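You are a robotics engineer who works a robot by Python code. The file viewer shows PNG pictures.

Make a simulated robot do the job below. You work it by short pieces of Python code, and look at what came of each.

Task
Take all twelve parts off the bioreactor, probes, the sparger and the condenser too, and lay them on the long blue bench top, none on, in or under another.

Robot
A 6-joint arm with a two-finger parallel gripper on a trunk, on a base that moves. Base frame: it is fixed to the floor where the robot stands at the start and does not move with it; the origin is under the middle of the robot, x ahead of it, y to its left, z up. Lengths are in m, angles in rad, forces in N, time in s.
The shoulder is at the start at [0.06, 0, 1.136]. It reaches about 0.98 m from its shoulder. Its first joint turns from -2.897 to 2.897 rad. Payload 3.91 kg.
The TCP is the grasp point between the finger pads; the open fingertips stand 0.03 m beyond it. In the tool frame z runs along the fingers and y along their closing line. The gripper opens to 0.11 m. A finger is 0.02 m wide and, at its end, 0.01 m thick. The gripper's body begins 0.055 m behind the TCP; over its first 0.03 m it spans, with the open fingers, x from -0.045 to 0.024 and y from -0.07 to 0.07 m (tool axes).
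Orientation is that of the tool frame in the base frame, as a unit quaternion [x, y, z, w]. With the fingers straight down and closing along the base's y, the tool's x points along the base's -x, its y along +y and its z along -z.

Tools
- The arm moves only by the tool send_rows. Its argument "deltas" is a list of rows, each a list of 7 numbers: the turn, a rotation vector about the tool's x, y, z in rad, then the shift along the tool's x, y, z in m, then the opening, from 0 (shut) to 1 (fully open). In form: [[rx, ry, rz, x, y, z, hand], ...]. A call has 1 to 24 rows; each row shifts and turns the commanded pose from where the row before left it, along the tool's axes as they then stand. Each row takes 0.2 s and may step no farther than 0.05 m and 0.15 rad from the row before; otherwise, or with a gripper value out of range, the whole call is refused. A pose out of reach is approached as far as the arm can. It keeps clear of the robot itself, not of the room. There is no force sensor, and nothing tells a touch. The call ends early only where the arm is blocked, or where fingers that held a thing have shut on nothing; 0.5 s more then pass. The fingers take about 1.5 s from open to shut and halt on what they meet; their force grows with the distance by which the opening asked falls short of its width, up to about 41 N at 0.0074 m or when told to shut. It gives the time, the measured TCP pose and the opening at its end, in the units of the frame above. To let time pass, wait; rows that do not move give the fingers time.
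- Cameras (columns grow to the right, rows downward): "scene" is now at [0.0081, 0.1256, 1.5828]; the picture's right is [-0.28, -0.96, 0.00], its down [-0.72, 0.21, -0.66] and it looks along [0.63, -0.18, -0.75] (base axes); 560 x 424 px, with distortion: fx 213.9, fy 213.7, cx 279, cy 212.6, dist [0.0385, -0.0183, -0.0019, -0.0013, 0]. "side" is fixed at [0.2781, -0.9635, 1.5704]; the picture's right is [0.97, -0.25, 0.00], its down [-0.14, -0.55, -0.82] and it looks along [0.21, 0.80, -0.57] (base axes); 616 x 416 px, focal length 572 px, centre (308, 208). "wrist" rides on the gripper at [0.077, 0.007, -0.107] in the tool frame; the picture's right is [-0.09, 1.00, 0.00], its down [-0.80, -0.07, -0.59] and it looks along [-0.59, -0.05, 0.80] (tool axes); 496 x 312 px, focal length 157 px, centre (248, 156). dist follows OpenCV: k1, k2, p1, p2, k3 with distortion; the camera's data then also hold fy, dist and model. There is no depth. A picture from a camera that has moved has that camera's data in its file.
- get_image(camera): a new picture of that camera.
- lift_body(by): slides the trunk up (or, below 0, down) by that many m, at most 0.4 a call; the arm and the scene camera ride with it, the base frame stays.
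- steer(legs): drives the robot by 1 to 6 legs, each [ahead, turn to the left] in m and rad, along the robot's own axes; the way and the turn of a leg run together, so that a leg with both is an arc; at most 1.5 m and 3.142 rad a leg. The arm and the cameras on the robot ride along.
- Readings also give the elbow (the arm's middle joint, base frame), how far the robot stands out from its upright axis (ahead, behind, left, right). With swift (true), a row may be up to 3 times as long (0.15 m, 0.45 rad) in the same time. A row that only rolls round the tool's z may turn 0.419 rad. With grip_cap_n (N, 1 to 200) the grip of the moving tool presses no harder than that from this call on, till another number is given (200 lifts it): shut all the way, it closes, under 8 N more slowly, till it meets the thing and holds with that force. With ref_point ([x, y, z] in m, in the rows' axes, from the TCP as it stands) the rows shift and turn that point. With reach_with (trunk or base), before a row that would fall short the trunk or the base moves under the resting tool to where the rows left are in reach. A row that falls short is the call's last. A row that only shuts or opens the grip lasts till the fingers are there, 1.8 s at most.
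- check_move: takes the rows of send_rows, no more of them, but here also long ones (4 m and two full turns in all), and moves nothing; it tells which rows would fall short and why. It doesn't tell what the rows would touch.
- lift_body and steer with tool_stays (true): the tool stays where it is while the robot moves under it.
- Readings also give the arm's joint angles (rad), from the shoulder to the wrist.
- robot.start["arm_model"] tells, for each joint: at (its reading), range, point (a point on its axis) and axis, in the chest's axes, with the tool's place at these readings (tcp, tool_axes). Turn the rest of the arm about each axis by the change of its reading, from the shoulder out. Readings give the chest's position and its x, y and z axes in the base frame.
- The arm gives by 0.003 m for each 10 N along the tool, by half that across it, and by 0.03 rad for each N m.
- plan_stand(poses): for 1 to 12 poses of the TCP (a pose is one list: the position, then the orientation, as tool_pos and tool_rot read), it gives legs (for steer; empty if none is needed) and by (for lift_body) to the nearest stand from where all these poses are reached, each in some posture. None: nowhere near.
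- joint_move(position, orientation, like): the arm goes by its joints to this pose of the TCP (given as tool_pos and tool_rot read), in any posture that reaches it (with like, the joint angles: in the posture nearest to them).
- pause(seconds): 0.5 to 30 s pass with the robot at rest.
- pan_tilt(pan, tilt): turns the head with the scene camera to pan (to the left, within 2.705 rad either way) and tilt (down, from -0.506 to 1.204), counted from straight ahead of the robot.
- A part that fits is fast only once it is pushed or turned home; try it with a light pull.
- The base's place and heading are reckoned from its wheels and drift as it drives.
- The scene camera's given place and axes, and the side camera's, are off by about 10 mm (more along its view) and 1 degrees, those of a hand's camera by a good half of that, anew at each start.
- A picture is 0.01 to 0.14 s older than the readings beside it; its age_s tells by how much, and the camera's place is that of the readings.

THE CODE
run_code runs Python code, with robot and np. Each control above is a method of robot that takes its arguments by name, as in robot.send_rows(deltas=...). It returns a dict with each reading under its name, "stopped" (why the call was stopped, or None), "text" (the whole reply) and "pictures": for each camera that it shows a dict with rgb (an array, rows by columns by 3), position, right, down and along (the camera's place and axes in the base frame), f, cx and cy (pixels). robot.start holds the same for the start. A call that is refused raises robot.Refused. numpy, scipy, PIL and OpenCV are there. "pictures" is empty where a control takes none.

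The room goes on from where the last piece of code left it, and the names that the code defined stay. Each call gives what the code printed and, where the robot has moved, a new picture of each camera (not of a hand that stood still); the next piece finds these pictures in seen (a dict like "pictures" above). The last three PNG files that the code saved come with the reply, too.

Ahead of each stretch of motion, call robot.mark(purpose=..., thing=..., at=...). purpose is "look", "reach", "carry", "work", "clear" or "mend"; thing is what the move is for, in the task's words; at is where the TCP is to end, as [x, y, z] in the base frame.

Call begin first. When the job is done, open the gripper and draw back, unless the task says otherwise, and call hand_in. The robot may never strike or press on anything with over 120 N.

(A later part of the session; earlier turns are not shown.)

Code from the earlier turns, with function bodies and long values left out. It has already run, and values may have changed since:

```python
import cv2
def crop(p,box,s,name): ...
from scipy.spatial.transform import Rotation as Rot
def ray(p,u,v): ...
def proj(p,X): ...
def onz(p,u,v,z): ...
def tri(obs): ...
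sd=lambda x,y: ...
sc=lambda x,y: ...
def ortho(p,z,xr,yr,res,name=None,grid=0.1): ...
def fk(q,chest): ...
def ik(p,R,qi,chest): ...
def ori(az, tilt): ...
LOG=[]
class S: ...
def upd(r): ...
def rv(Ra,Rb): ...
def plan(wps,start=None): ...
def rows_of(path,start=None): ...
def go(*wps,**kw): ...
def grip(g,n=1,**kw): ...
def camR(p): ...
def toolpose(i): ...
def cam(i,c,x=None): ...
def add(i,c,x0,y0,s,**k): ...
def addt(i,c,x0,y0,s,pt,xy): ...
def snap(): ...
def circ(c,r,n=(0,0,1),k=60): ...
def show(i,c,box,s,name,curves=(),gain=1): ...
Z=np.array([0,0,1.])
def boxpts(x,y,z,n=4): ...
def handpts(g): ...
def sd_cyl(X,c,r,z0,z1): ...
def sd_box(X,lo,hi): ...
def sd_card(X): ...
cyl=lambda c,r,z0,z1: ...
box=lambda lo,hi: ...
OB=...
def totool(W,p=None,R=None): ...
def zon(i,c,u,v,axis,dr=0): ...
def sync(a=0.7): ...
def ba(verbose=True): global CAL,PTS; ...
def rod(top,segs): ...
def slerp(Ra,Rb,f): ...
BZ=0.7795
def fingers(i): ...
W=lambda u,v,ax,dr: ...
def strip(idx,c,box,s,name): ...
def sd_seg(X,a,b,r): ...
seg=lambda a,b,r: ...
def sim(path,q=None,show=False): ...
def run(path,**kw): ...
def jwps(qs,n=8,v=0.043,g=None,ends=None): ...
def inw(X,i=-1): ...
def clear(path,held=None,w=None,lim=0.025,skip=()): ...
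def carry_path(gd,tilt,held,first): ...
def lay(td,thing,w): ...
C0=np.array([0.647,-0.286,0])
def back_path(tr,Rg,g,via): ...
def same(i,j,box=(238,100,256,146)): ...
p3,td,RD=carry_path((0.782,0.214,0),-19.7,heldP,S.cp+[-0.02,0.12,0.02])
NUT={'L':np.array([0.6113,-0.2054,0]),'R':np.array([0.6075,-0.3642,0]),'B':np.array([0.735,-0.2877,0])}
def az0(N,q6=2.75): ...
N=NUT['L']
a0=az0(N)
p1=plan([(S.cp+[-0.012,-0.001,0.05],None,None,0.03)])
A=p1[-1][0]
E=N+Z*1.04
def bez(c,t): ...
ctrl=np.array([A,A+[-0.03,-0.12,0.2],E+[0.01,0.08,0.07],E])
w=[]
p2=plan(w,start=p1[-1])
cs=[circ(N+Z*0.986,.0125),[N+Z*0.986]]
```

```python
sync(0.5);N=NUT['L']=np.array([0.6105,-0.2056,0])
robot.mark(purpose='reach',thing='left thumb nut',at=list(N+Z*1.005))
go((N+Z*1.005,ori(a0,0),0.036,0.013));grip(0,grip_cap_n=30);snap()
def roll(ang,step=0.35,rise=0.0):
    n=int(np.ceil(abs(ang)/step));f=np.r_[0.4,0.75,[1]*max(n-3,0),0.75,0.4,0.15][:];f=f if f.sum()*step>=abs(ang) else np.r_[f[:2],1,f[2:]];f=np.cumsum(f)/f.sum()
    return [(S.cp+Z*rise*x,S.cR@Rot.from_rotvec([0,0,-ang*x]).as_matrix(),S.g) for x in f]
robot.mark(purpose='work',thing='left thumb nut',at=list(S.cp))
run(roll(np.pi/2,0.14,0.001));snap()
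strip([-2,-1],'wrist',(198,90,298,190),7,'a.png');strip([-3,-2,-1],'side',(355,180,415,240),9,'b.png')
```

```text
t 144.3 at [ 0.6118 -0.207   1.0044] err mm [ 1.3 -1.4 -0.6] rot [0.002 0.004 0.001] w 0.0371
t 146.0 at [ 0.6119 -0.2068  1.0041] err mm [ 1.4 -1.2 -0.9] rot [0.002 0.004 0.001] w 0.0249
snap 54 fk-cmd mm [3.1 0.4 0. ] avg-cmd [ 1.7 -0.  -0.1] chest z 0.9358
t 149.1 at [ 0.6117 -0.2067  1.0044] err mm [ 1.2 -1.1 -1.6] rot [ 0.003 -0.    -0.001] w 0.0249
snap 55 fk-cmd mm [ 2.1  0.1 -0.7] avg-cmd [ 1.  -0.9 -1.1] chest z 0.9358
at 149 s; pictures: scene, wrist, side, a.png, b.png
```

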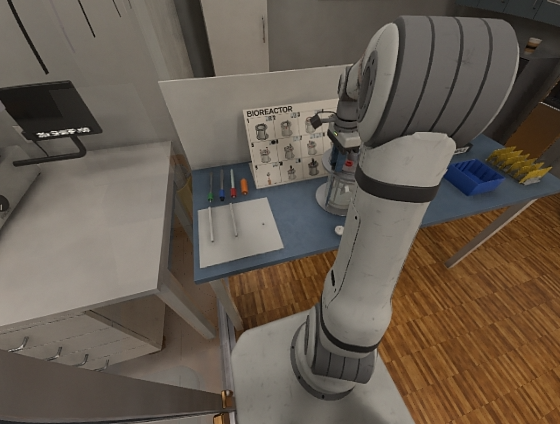

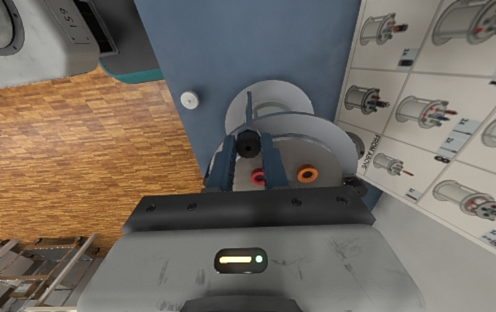

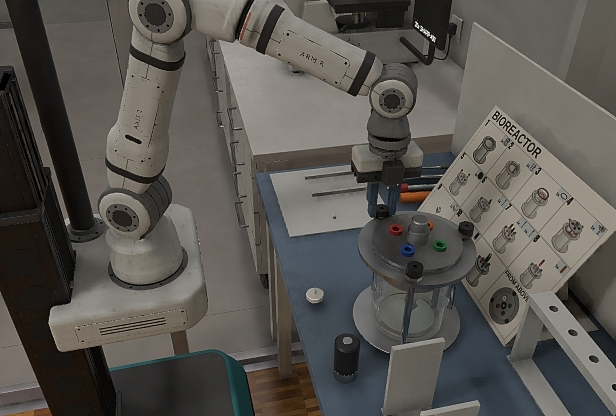

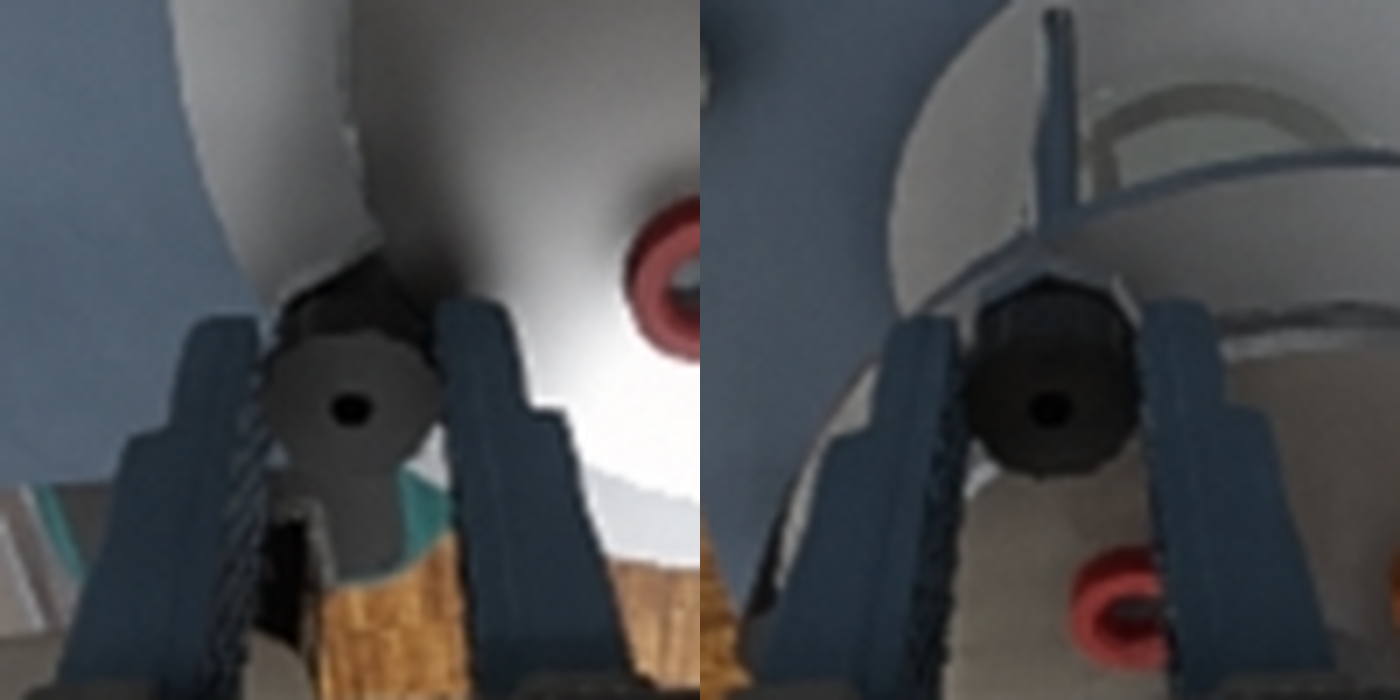

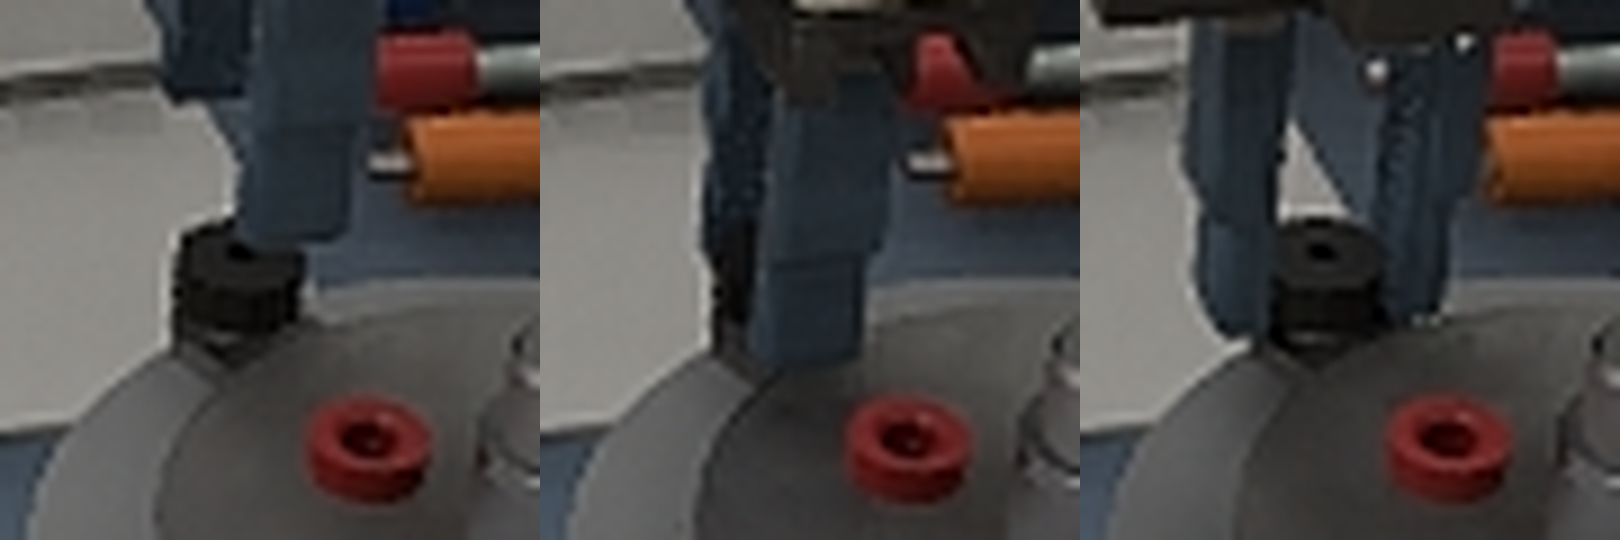

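```python
run(roll(3.95,0.35));snap();print(S.r['text'])
go((S.cp+Z*0.003,None,None,0.002));snap()
def shift(i,j,box,c='side'):
    a,b=[cv2.cvtColor(np.asarray(LOG[k][c]['rgb']).astype(np.uint8),cv2.COLOR_RGB2GRAY).astype(np.float32) for k in (i,j)]
    M=np.float32([[1,0,box[0]],[0,1,box[1]]]);_,M=cv2.findTransformECC(a[box[1]:box[3],box[0]:box[2]],b,M,cv2.MOTION_TRANSLATION,(3,100,1e-6),None,3);return (M[:,2]-box[:2]).round(2)
def rise(i,j):
    X=inw([[0,0,-0.085]],i)[0];u,v=proj(cam(i,'side'),X)[0];s=shift(i,j,(int(u)-18,int(v)-18,int(u)+18,int(v)+18));d=proj(cam(i,'side'),X+Z*0.001)[0]-[u,v];return round(float(s@d/(d@d)),2)
print('hand rose mm',rise(-2,-1),'reactor px',shift(52,-1,(400,240,480,290)))
strip([-3,-2,-1],'wrist',(198,90,298,190),5,'a.png');strip([52,-2,-1],'side',(355,180,415,240),9,'b.png')
```

```text
t 152.2 at [ 0.6116 -0.2048  1.0058] err mm [ 1.1  0.8 -0.2] rot [0.    0.    0.003] w 0.0249
snap 56 fk-cmd mm [ 2.3  0.4 -0.5] avg-cmd [ 0.9 -0.3  0.2] chest z 0.9358
time: 152.2
tool_pos: [0.6116, -0.2048, 1.0058]
tool_rot: [0.918, -0.396, 0.0, 0.0]
grip_width: 0.0249
joint angles: [0.445, 0.211, 0.0, 1.758, 0.0, 1.171, -2.775]
elbow: [0.2885, -0.0531, 1.3166]
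joints allow a turn about the tool's z of: [5.76, -0.175]
trunk travel left (down, up): [-0.361, 0.249]
robot x, y, heading: [0.1242, 0.0002, -0.001]
stands out: [0.563, 0.26, 0.263, 0.292]
chest position: [0.1203, 0.0015, 0.9358]
chest axes: [[1.0, -0.0011, -0.0004], [0.0011, 1.0, -0.0002], [0.0004, 0.0002, 1.0]]
head pan, tilt: [-0.281, 0.85]
t 152.8 at [ 0.6117 -0.2048  1.0058] err mm [ 1.2  0.8 -3.2] rot [0.    0.    0.003] w 0.0249
snap 57 fk-cmd mm [ 2.   0.2 -2.9] avg-cmd [ 1.1 -0.3 -2.8] chest z 0.9357
hand rose mm 0.07 reactor px [-0.15 -0.05]
at 153 s; pictures: scene, wrist, side, a.png, b.png
```

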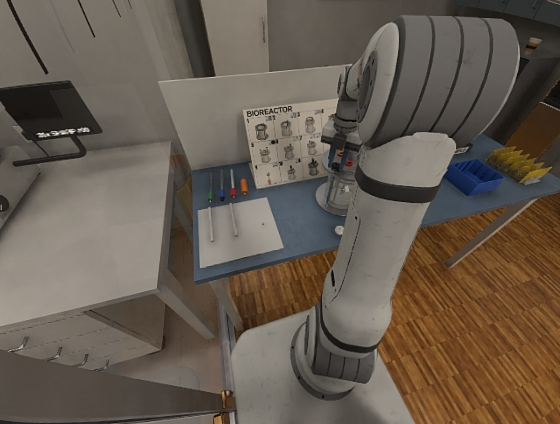

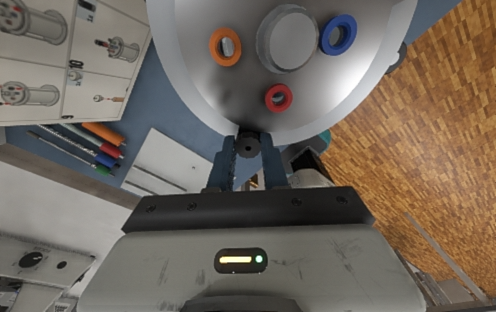

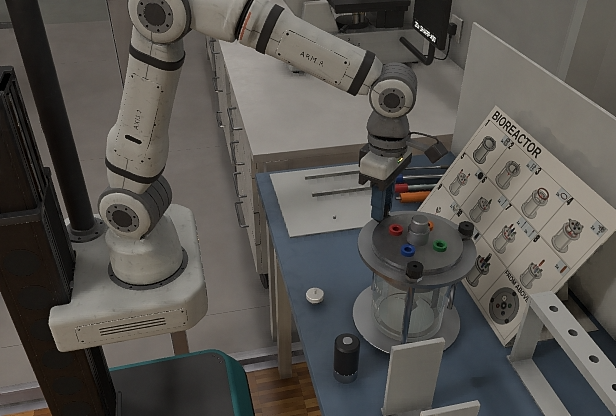

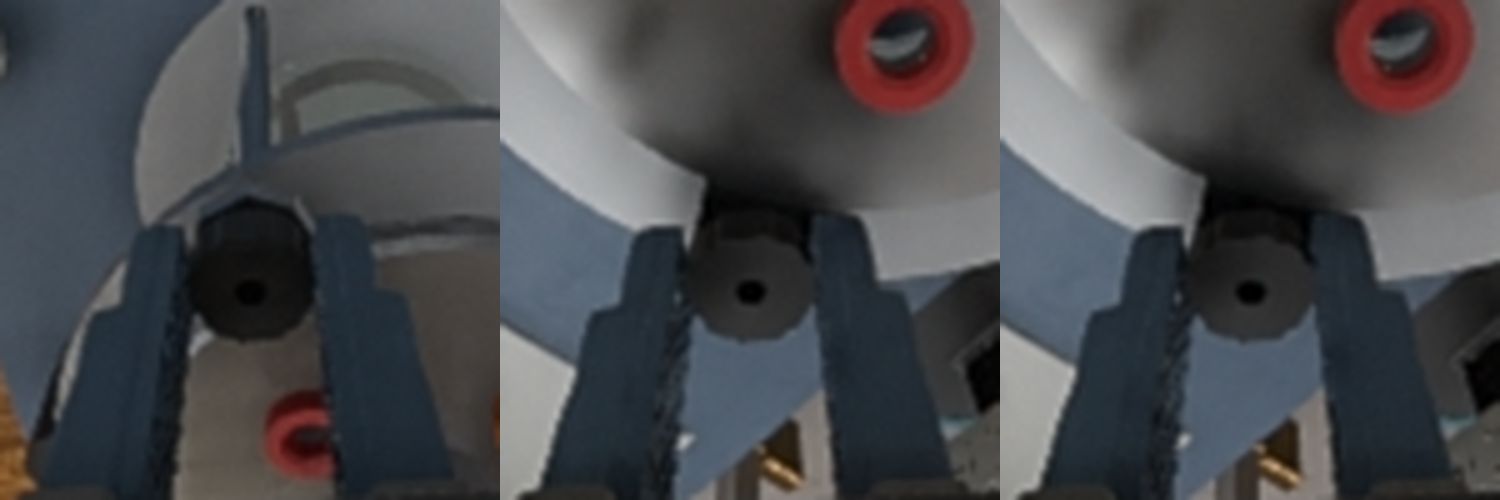

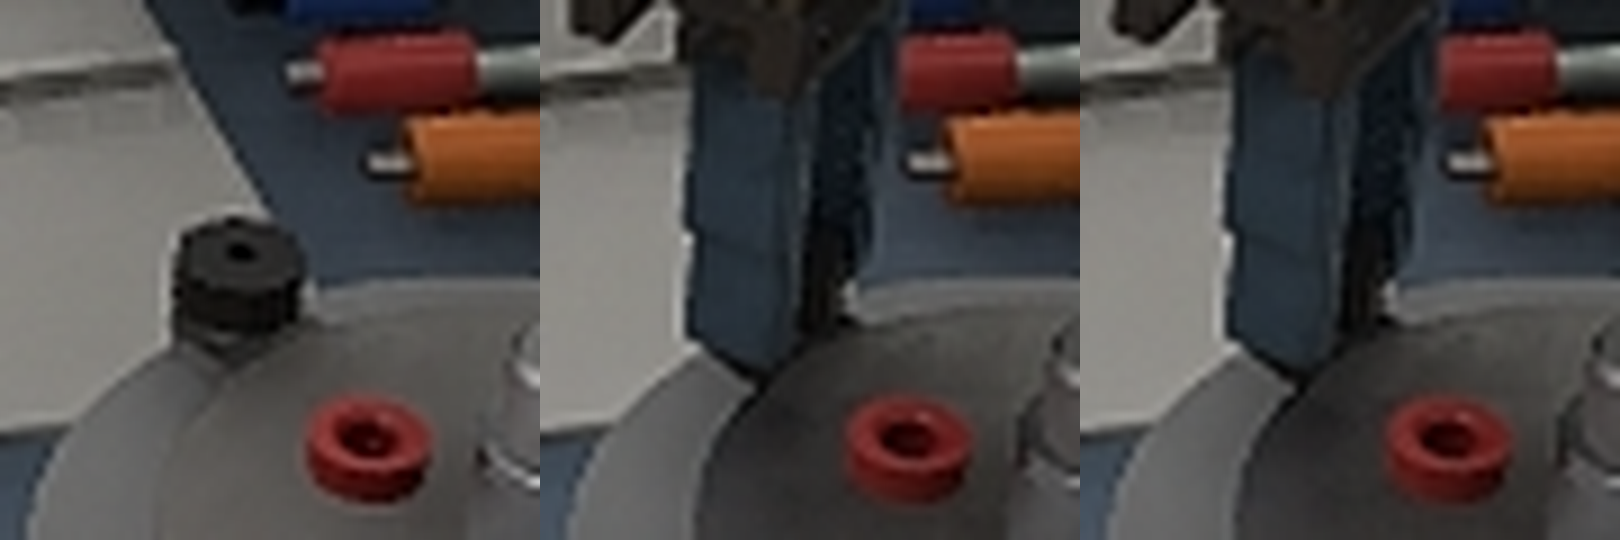

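```python
run([(S.cp-Z*0.0025,S.cR,0),(S.cp-Z*0.0025,S.cR,0.035)]);snap();print('hand rose mm',rise(-2,-1))
run(roll(-5.55,0.41));snap();print('vs first grip',rise(54,-1))
strip([54,-2,-1],'wrist',(198,90,298,190),5,'a.png');strip([52,-2,-1],'side',(355,180,415,240),9,'b.png')
```

```text
t 154.3 at [ 0.6107 -0.2062  1.0055] err mm [ 0.2 -0.6 -1. ] rot [-0.002  0.001  0.003] w 0.0347
snap 58 fk-cmd mm [ 1.6 -0.7 -0.3] avg-cmd [ 0.2 -0.3 -0.2] chest z 0.9358
hand rose mm 0.07
t 158.2 at [ 0.6109 -0.2061  1.006 ] err mm [ 0.4 -0.5 -0.5] rot [ 0.004 -0.    -0.004] w 0.0347
snap 59 fk-cmd mm [ 1.7 -1.   1.1] avg-cmd [ 1.  -0.3 -0.3] chest z 0.9358
vs first grip 0.96
at 158 s; pictures: scene, wrist, side, a.png, b.png
```

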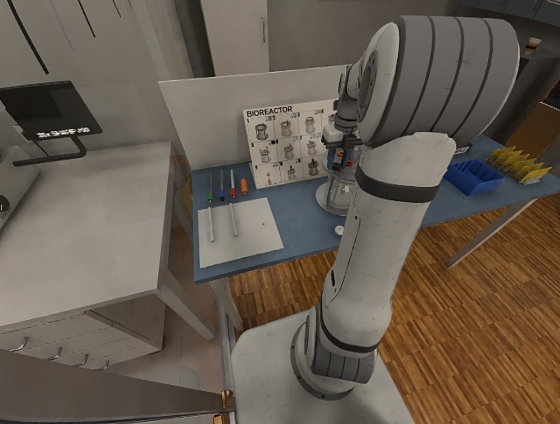

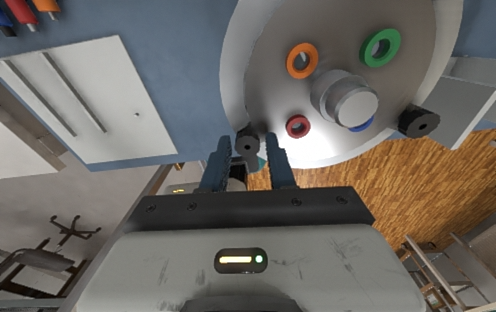

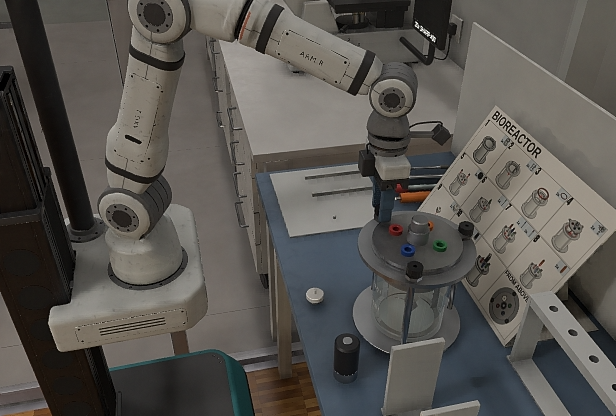

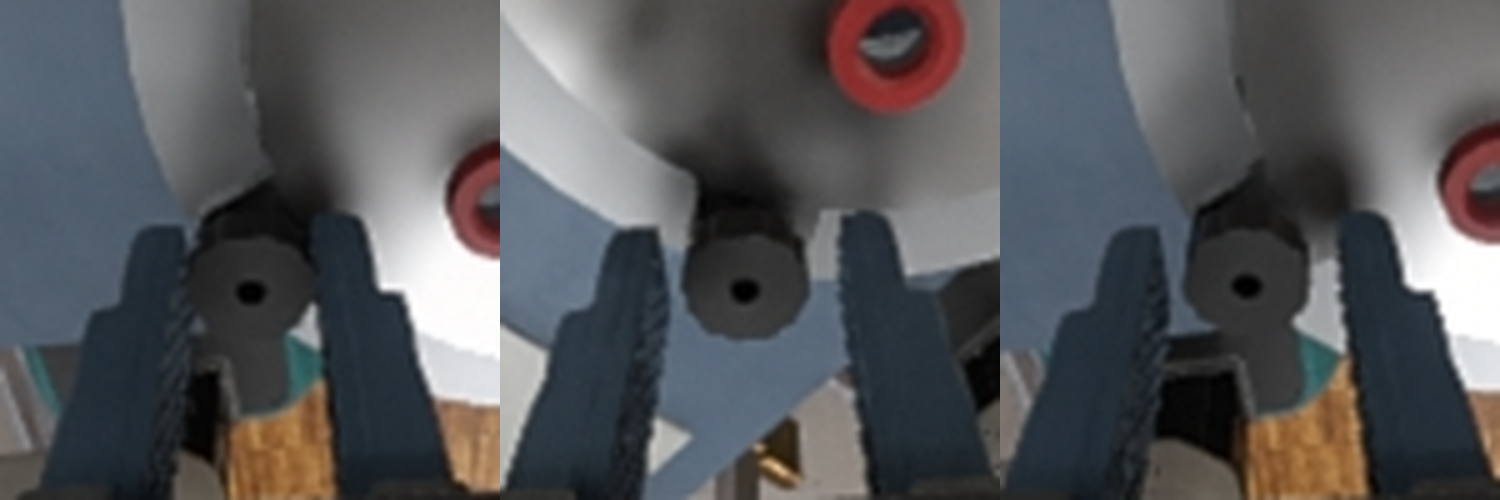

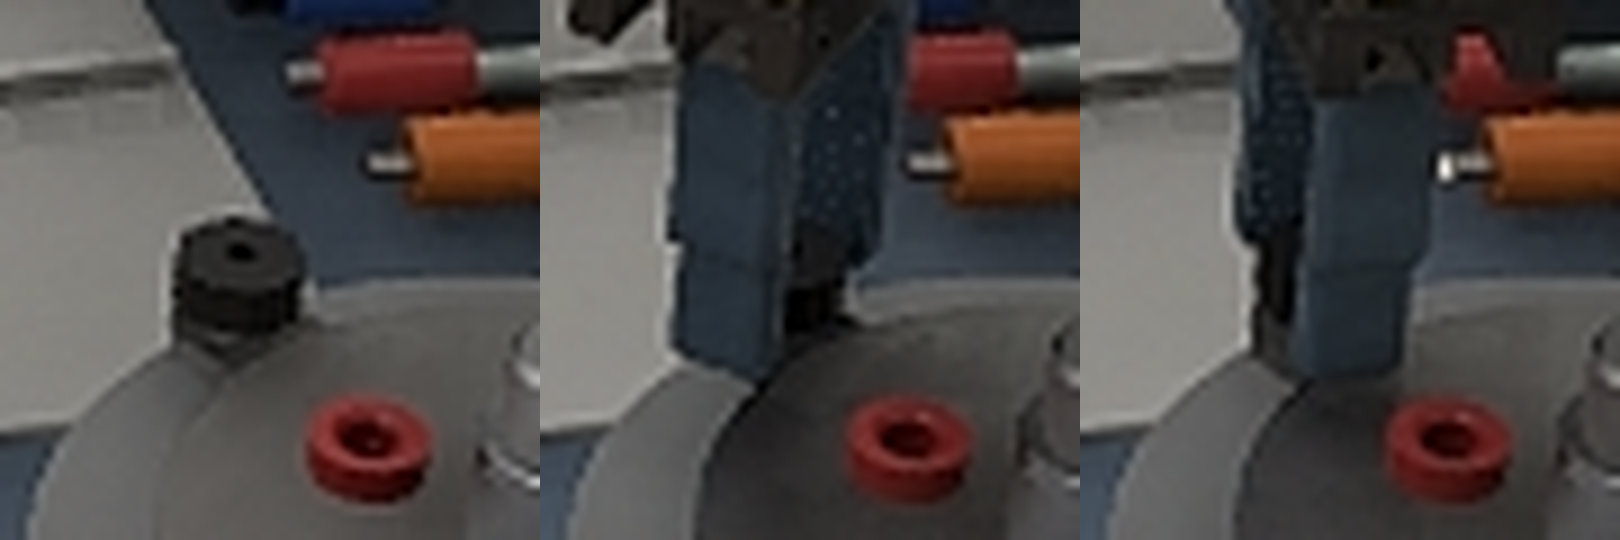

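```python
def rise(i,j):
    X=inw([[0,0,-0.205]],i)[0];u,v=proj(cam(i,'side'),X)[0];s=shift(i,j,(int(u)-18,int(v)-14,int(u)+22,int(v)+26));d=proj(cam(i,'side'),X+Z*0.001)[0]-[u,v];return round(float(s@d/(d@d)),2)
def stroke(ang=5.55,bias=0.0035):
    grip(0);snap();i=len(LOG)-1
    first=(S.cp+Z*bias,S.cR@Rot.from_rotvec([0,0,-0.13]).as_matrix(),0);keep=S.cp,S.cR
    S.cp,S.cR=first[:2];rest=roll(ang-0.13,0.38);S.cp,S.cR=keep
    run([first]+rest);snap();up=rise(i,-1);print('hand rose mm',up,'q6',S.q[6],'reactor px',shift(52,-1,(400,255,470,290)));return up
def rewind(down,ang=5.55):
    run([(S.cp-Z*down,S.cR,0),(S.cp-Z*down,S.cR,0.035)]);run(roll(-ang,0.41))
print(rise(54,55),rise(54,56),rise(54,59))
up=stroke()
strip([54,-2,-1],'wrist',(198,90,298,190),5,'a.png');strip([56,-2,-1],'side',(355,180,415,240),9,'b.png')
```

```text
0.14 0.98 1.49
t 159.7 at [ 0.6113 -0.2054  1.005 ] err mm [ 0.8  0.2 -1.5] rot [ 0.004 -0.    -0.004] w 0.0249
snap 60 fk-cmd mm [ 2.3 -0.   0.1] avg-cmd [ 1.1  0.9 -1.3] chest z 0.9357
t 163.6 at [ 0.6122 -0.2057  1.0065] err mm [ 1.7 -0.1 -3.5] rot [0.003 0.003 0.001] w 0.0249
snap 61 fk-cmd mm [ 1.8  0.2 -2.4] avg-cmd [ 1.5 -0.1 -3.2] chest z 0.9358
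hand rose mm 1.19 q6 -2.775 reactor px [-0.17 -0.06]
at 164 s; pictures: scene, wrist, side, a.png, b.png
```

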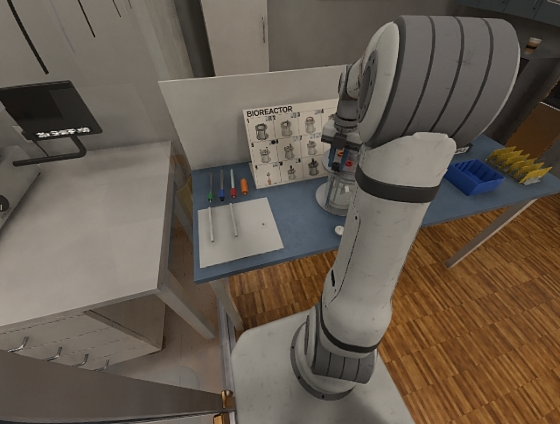

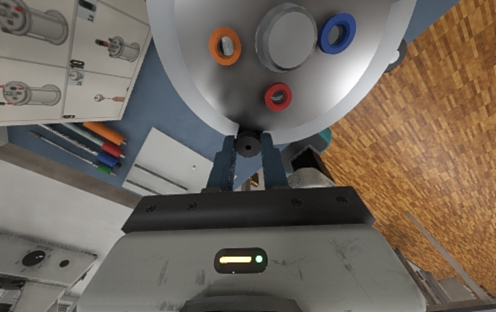

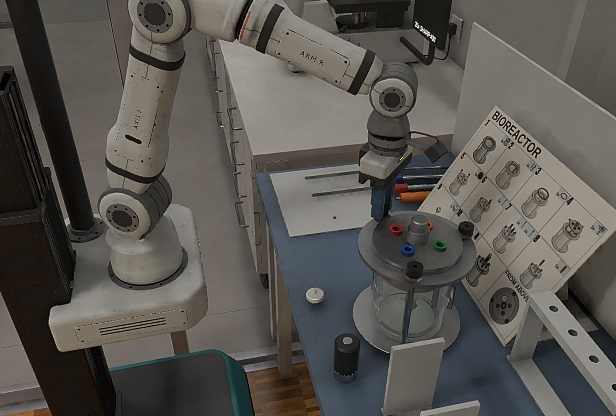

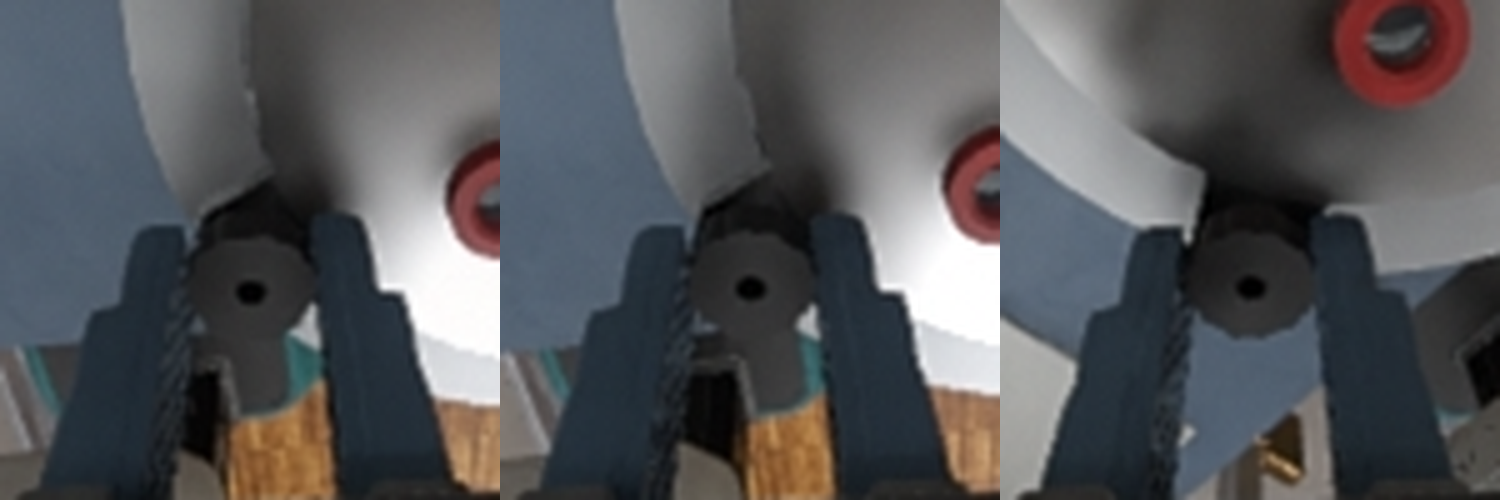

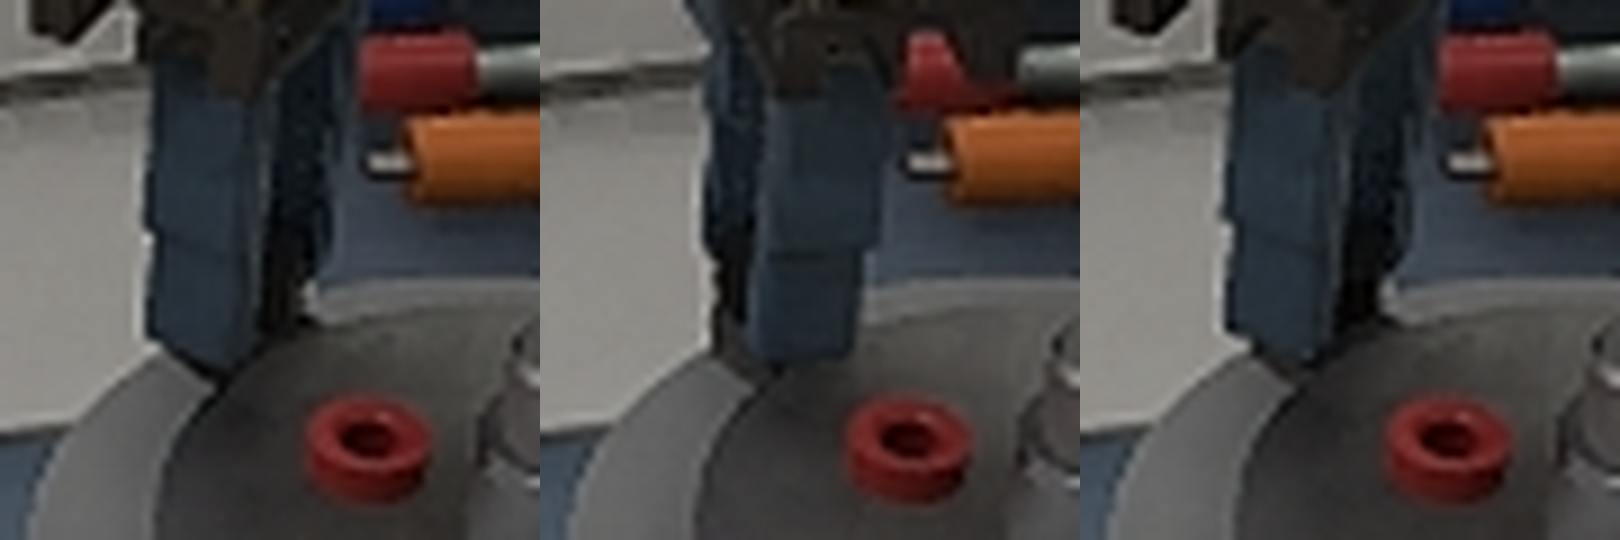

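```python
nst=2
for k in range(2):
    rewind(0.003 if k==0 else 0.003);up=stroke(bias=0.004);nst+=1
    if up>1.8 or up<0.5: break
print(nst)
strip([54,-2,-1],'wrist',(198,90,298,190),5,'a.png');strip([56,-2,-1],'side',(355,180,415,240),9,'b.png');strip([56,-2,-1],'scene',(320,140,360,185),13,'c.png')
```

```text
t 165.2 at [ 0.6121 -0.2071  1.0065] err mm [ 1.6 -1.5 -0.5] rot [0.005 0.002 0.001] w 0.0347
t 169.0 at [ 0.6121 -0.2057  1.0068] err mm [ 1.6 -0.1 -0.2] rot [ 0.002  0.002 -0.004] w 0.0347
t 170.9 at [ 0.6123 -0.2058  1.0065] err mm [ 1.8 -0.2 -0.5] rot [ 0.002  0.004 -0.004] w 0.0245
snap 62 fk-cmd mm [2.7 0.2 0.6] avg-cmd [ 0.8  0.1 -0.1] chest z 0.9358
t 174.9 at [ 0.6112 -0.2048  1.0078] err mm [ 0.7  0.8 -3.2] rot [ 0.004 -0.002  0.001] w 0.0245
snap 63 fk-cmd mm [ 1.7 -0.4 -2.1] avg-cmd [ 0.9  0.2 -3.3] chest z 0.9358
hand rose mm 0.85 q6 -2.777 reactor px [-0.14 -0.03]
t 176.1 at [ 0.6114 -0.2055  1.009 ] err mm [0.9 0.1 1. ] rot [-0.005 -0.002  0.001] w 0.0346
t 179.9 at [ 0.6114 -0.2069  1.0077] err mm [ 0.9 -1.3 -0.3] rot [-0.004 -0.002 -0.004] w 0.0346
t 181.1 at [ 0.6114 -0.2053  1.0075] err mm [ 0.9  0.3 -0.5] rot [ 0.     0.002 -0.002] w 0.0242
snap 64 fk-cmd mm [ 1.3 -0.1 -0.1] avg-cmd [ 0.3  0.1 -0.1] chest z 0.9358
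t 185.2 at [ 0.6116 -0.2053  1.0085] err mm [ 1.1  0.3 -3.5] rot [0.004 0.    0.01 ] w 0.0238
snap 65 fk-cmd mm [ 1.9  0.6 -2.6] avg-cmd [ 0.7  0.1 -3.1] chest z 0.9358
hand rose mm 0.98 q6 -2.782 reactor px [-0.16 -0.06]
4
at 185 s; pictures: scene, wrist, side, a.png, b.png, c.png
```

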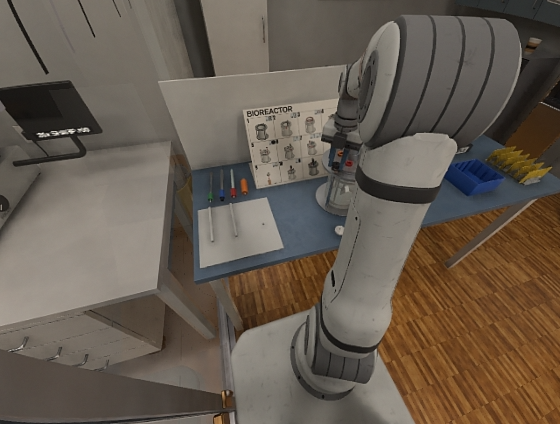

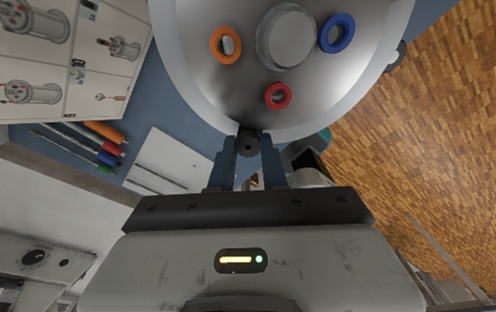

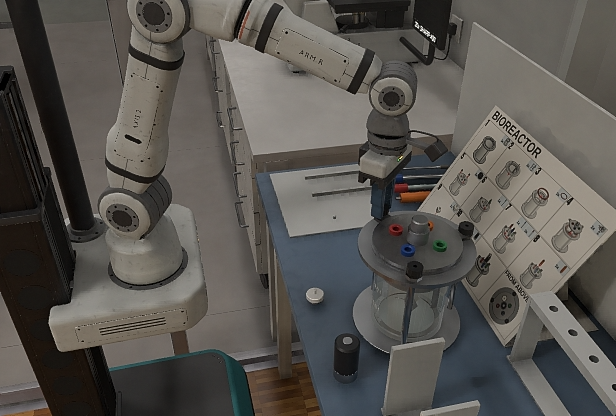

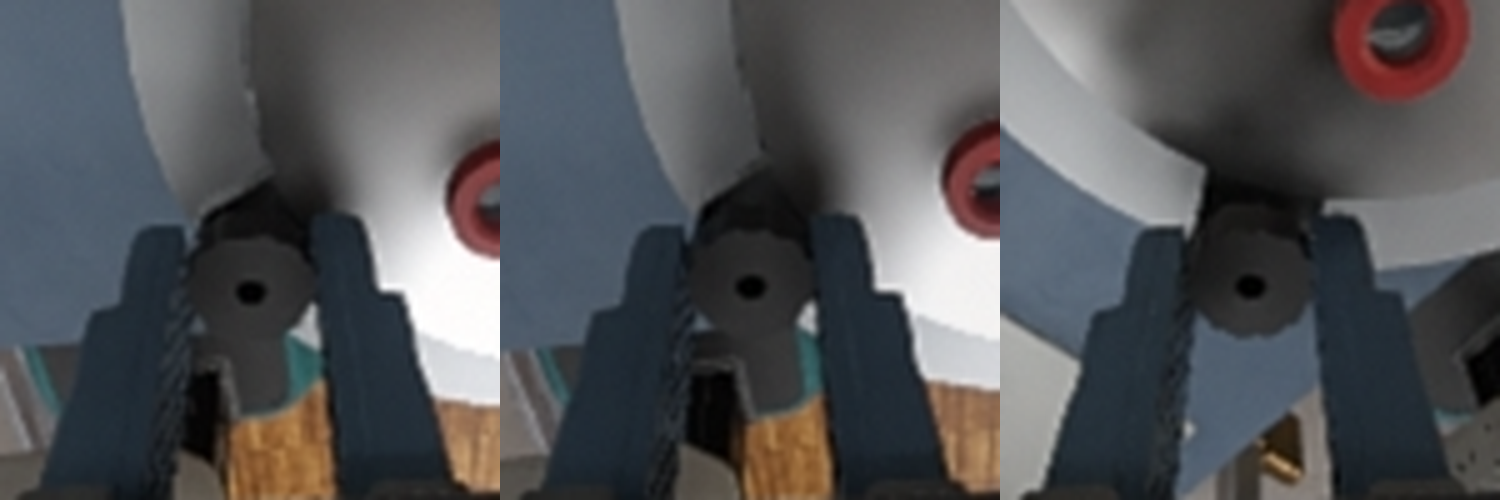

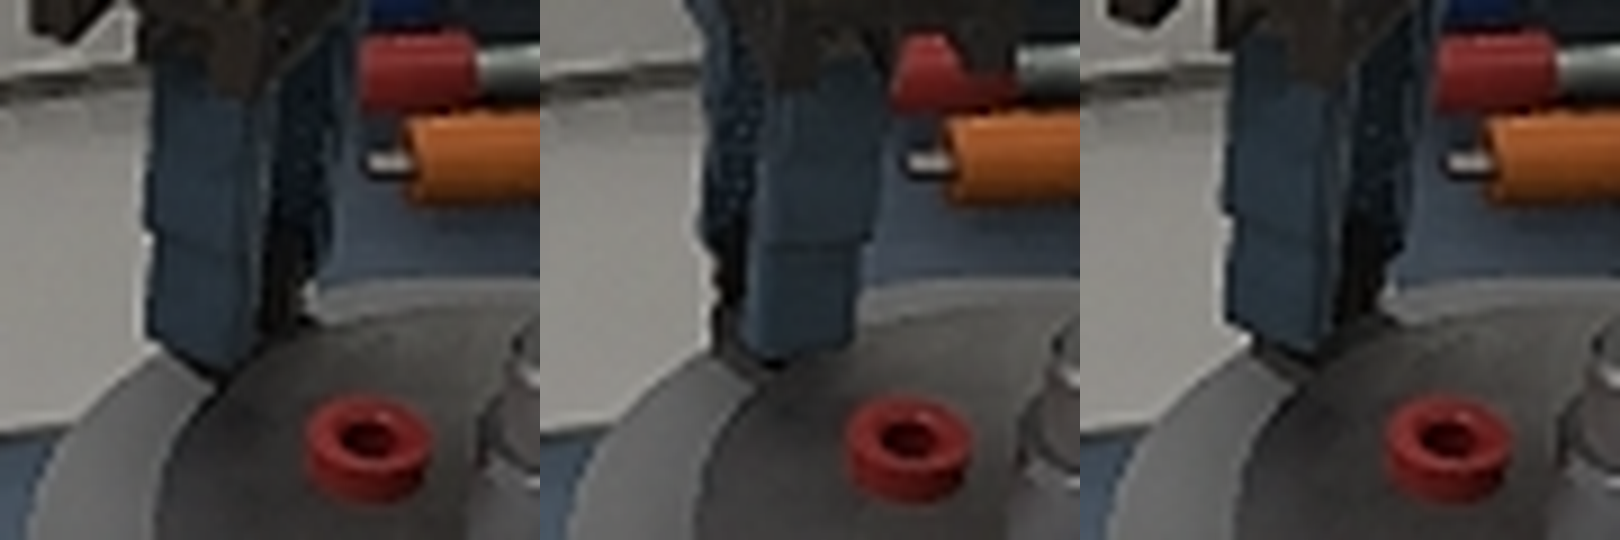

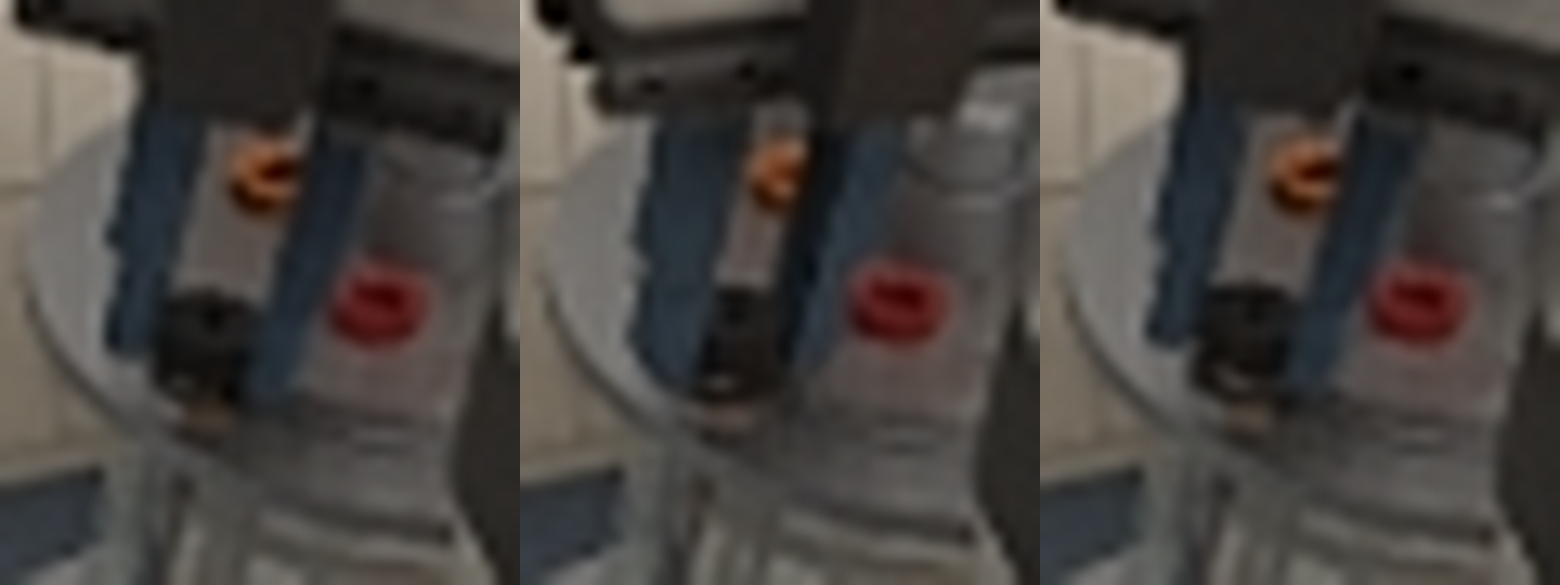

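```python
for k in range(2):
    rewind(0.0033,5.6 if k==0 else 5.65);up=stroke(5.65,bias=0.004);nst+=1
    if up>1.8 or up<0.5: break
print(nst)
strip([65,-2,-1],'wrist',(198,90,298,190),5,'a.png');strip([56,-2,-1],'side',(355,180,415,240),9,'b.png');strip([56,65,-1],'scene',(320,140,360,185),13,'c.png')
```

```text
t 185.8 at [ 0.6128 -0.205   1.009 ] err mm [2.3 0.6 0.3] rot [-0.004 -0.     0.001] w 0.035
t 189.7 at [ 0.6109 -0.206   1.0094] err mm [ 0.4 -0.4  0.7] rot [-0.    -0.002 -0.004] w 0.035
t 190.7 at [ 0.6122 -0.2064  1.0085] err mm [ 1.7 -0.8 -0.2] rot [ 0.002 -0.002 -0.   ] w 0.0234
snap 66 fk-cmd mm [ 2.6 -0.4 -0. ] avg-cmd [ 1.5 -0.8 -0.6] chest z 0.9358
t 194.9 at [ 0.6114 -0.2056  1.0122] err mm [ 0.9  0.  -0.5] rot [-0.001  0.003  0.   ] w 0.0234
snap 67 fk-cmd mm [ 2.2  0.1 -0.1] avg-cmd [1.2 0.2 0.1] chest z 0.9358
hand rose mm 4.73 q6 -2.819 reactor px [-0.19  0.01]
5
at 195 s; pictures: scene, wrist, side, a.png, b.png, c.png
```

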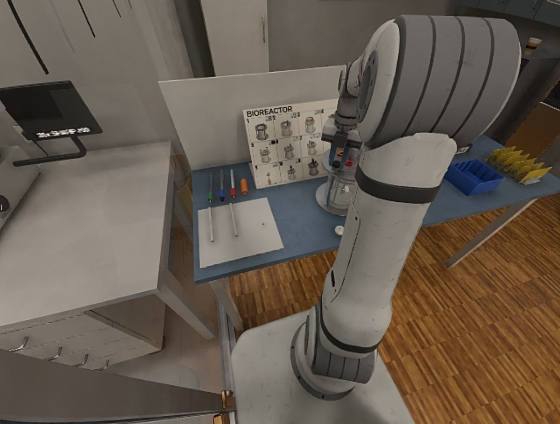

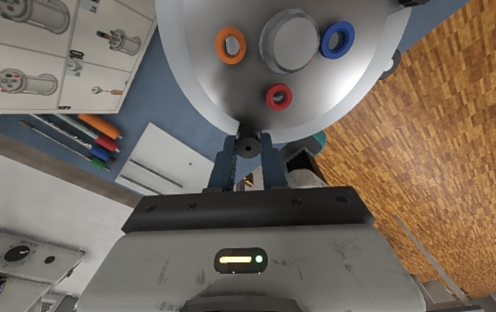

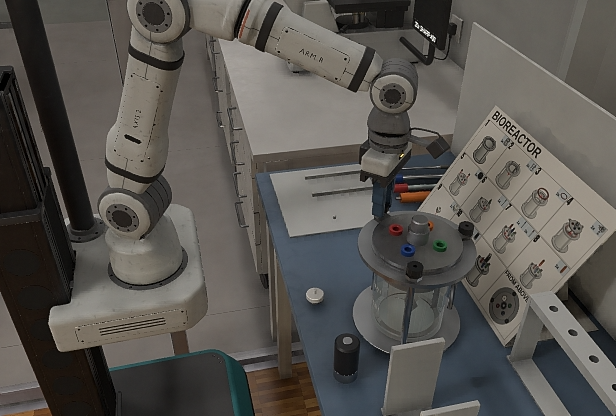

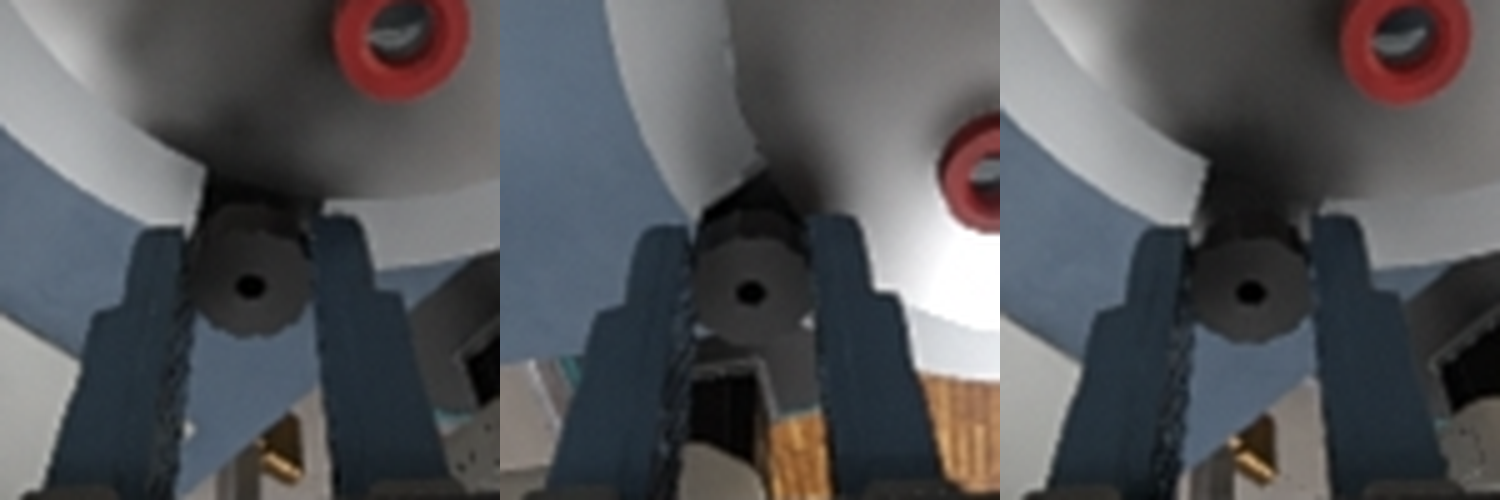

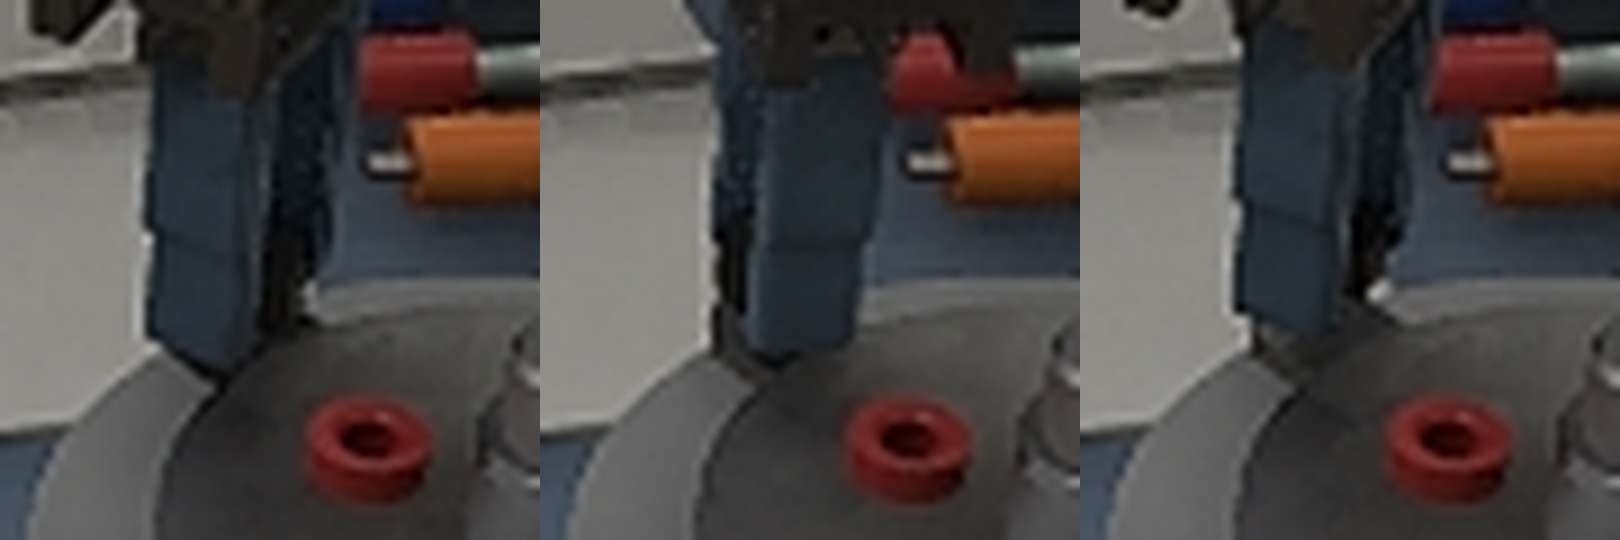

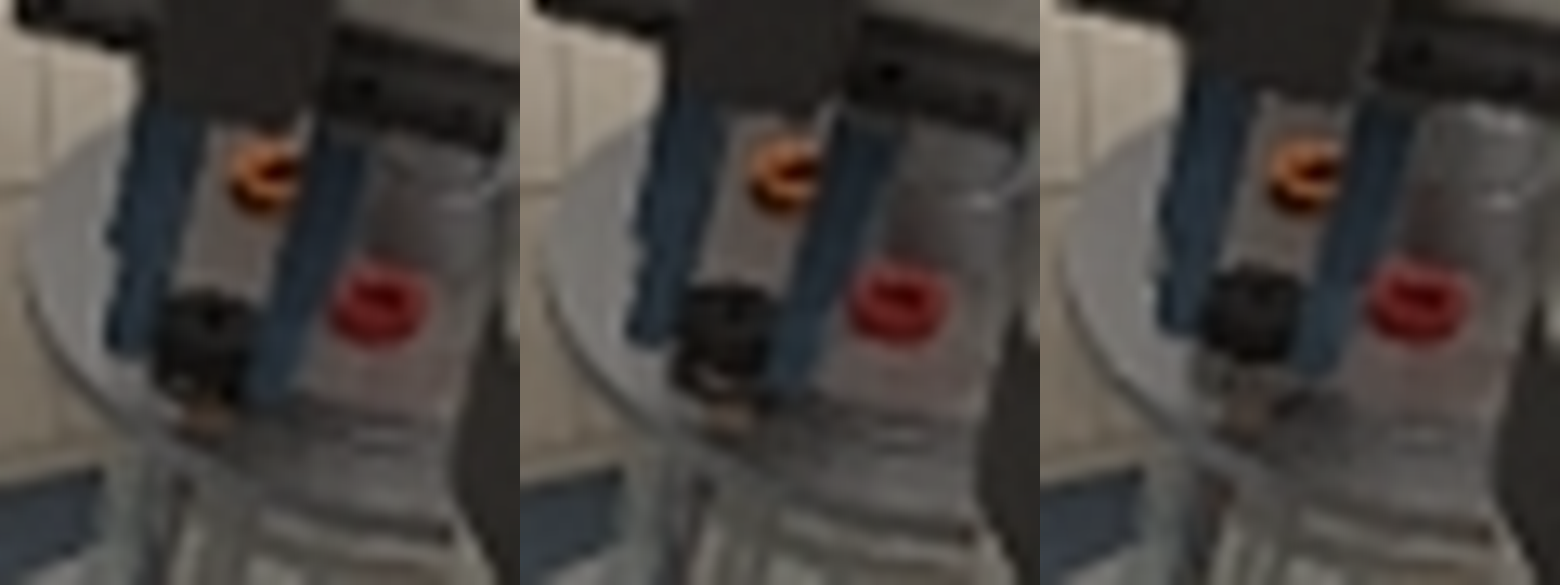

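```python
def azof(R): return np.degrees(np.arctan2(-R[1,0],-R[0,0]))
heldN=np.r_[circ((0,0,.0338),.007,k=9),circ((0,0,.029),.0125,k=13)]
def nut_carry(key,xy,thing,zoff):
    sync();OB.pop('nut'+key,None);t=np.r_[xy,BZ+zoff];a=azof(S.cR);A=S.cp+Z*0.012
    ctrl=[A,A+Z*0.06,np.r_[xy,1.1],np.r_[xy,1.0],t+Z*0.012]
    w=[(A,None,None,0.012,0.005)]+[(bez(ctrl,u),ori(a*max(0,1-u/0.85),0),None,0.043,0.05) for u in np.linspace(0,1,11)[1:]]+[(t,None,None,0.005)]
    p=plan(w);sim(p);clear(p[4:],heldN,0.024,skip=('bench','mat'));assert S.clr>0.012 and S.ikerr<0.001
    robot.mark(purpose='carry',thing=thing,at=list(t));run(p);snap();assert S.w>0.02
    robot.mark(purpose='clear',thing=thing,at=list(t));run([(S.cp,S.cR,0.029),(S.cp,S.cR,0.038)]);snap();OB['placed'+key]=cyl(xy,.0125,BZ,BZ+.016)
    strip([-2,-1],'wrist',(198,90,298,190),6,'a.png')
nut_carry('L',(0.49,-0.145),'left thumb nut',0.0336)
show(-1,'side',(350,190,490,290),9,'b.png',gain=1.2)
```

```text
rows 26 ik err 0.0000 maxstep [0.   0.06 0.06 0.   0.11 0.14] min [ 0.44 -0.07  1.7  -0.    0.53 -2.82] max [ 0.45  0.22  2.39  0.    1.3  -0.44] end [ 0.44  0.22  2.39  0.    0.53 -0.44]
near: fing-filter 8mm@21
Traceback (most recent call last):
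  File "code54", line 12, in <module>
    nut_carry('L',(0.49,-0.145),'left thumb nut',0.0336)
    ~~~~~~~~~^^^^^^^^^^^^^^^^^^^^^^^^^^^^^^^^^^^^^^^^^^^
  File "code54", line 8, in nut_carry
    p=plan(w);sim(p);clear(p[4:],heldN,0.024,skip=('bench','mat'));assert S.clr>0.012 and S.ikerr<0.001
                                                                          ^^^^^^^^^^^^^^^^^^^^^^^^^^^^^
AssertionError
at 195 s; pictures: none, as the robot has not moved
```

```python
nut_carry('L',(0.49,-0.133),'left thumb nut',0.0336)
show(-1,'side',(350,190,490,290),9,'b.png',gain=1.2)
```

```text
rows 26 ik err 0.0000 maxstep [0.   0.06 0.06 0.   0.11 0.14] min [ 0.41 -0.08  1.7  -0.    0.52 -2.82] max [ 0.45  0.21  2.41  0.    1.3  -0.41] end [ 0.41  0.21  2.41  0.    0.52 -0.41]
near: fing-filter 20mm@20
t 200.9 at [ 0.4895 -0.1335  0.8133] err mm [-0.5 -0.5  0.2] rot [-0.002 -0.002  0.004] w 0.0234
snap 68 fk-cmd mm [ 1.3 -1.4  1.5] avg-cmd [-1.4 -0.9  0. ] chest z 0.9358
t 201.8 at [ 0.4897 -0.1333  0.813 ] err mm [-0.3 -0.3 -0.1] rot [-0.002 -0.002  0.004] w 0.0381
snap 69 fk-cmd mm [ 1.3 -1.4  0.8] avg-cmd [-1.2 -0.7 -0.3] chest z 0.9358
at 202 s; pictures: scene, wrist, side, a.png, b.png
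```

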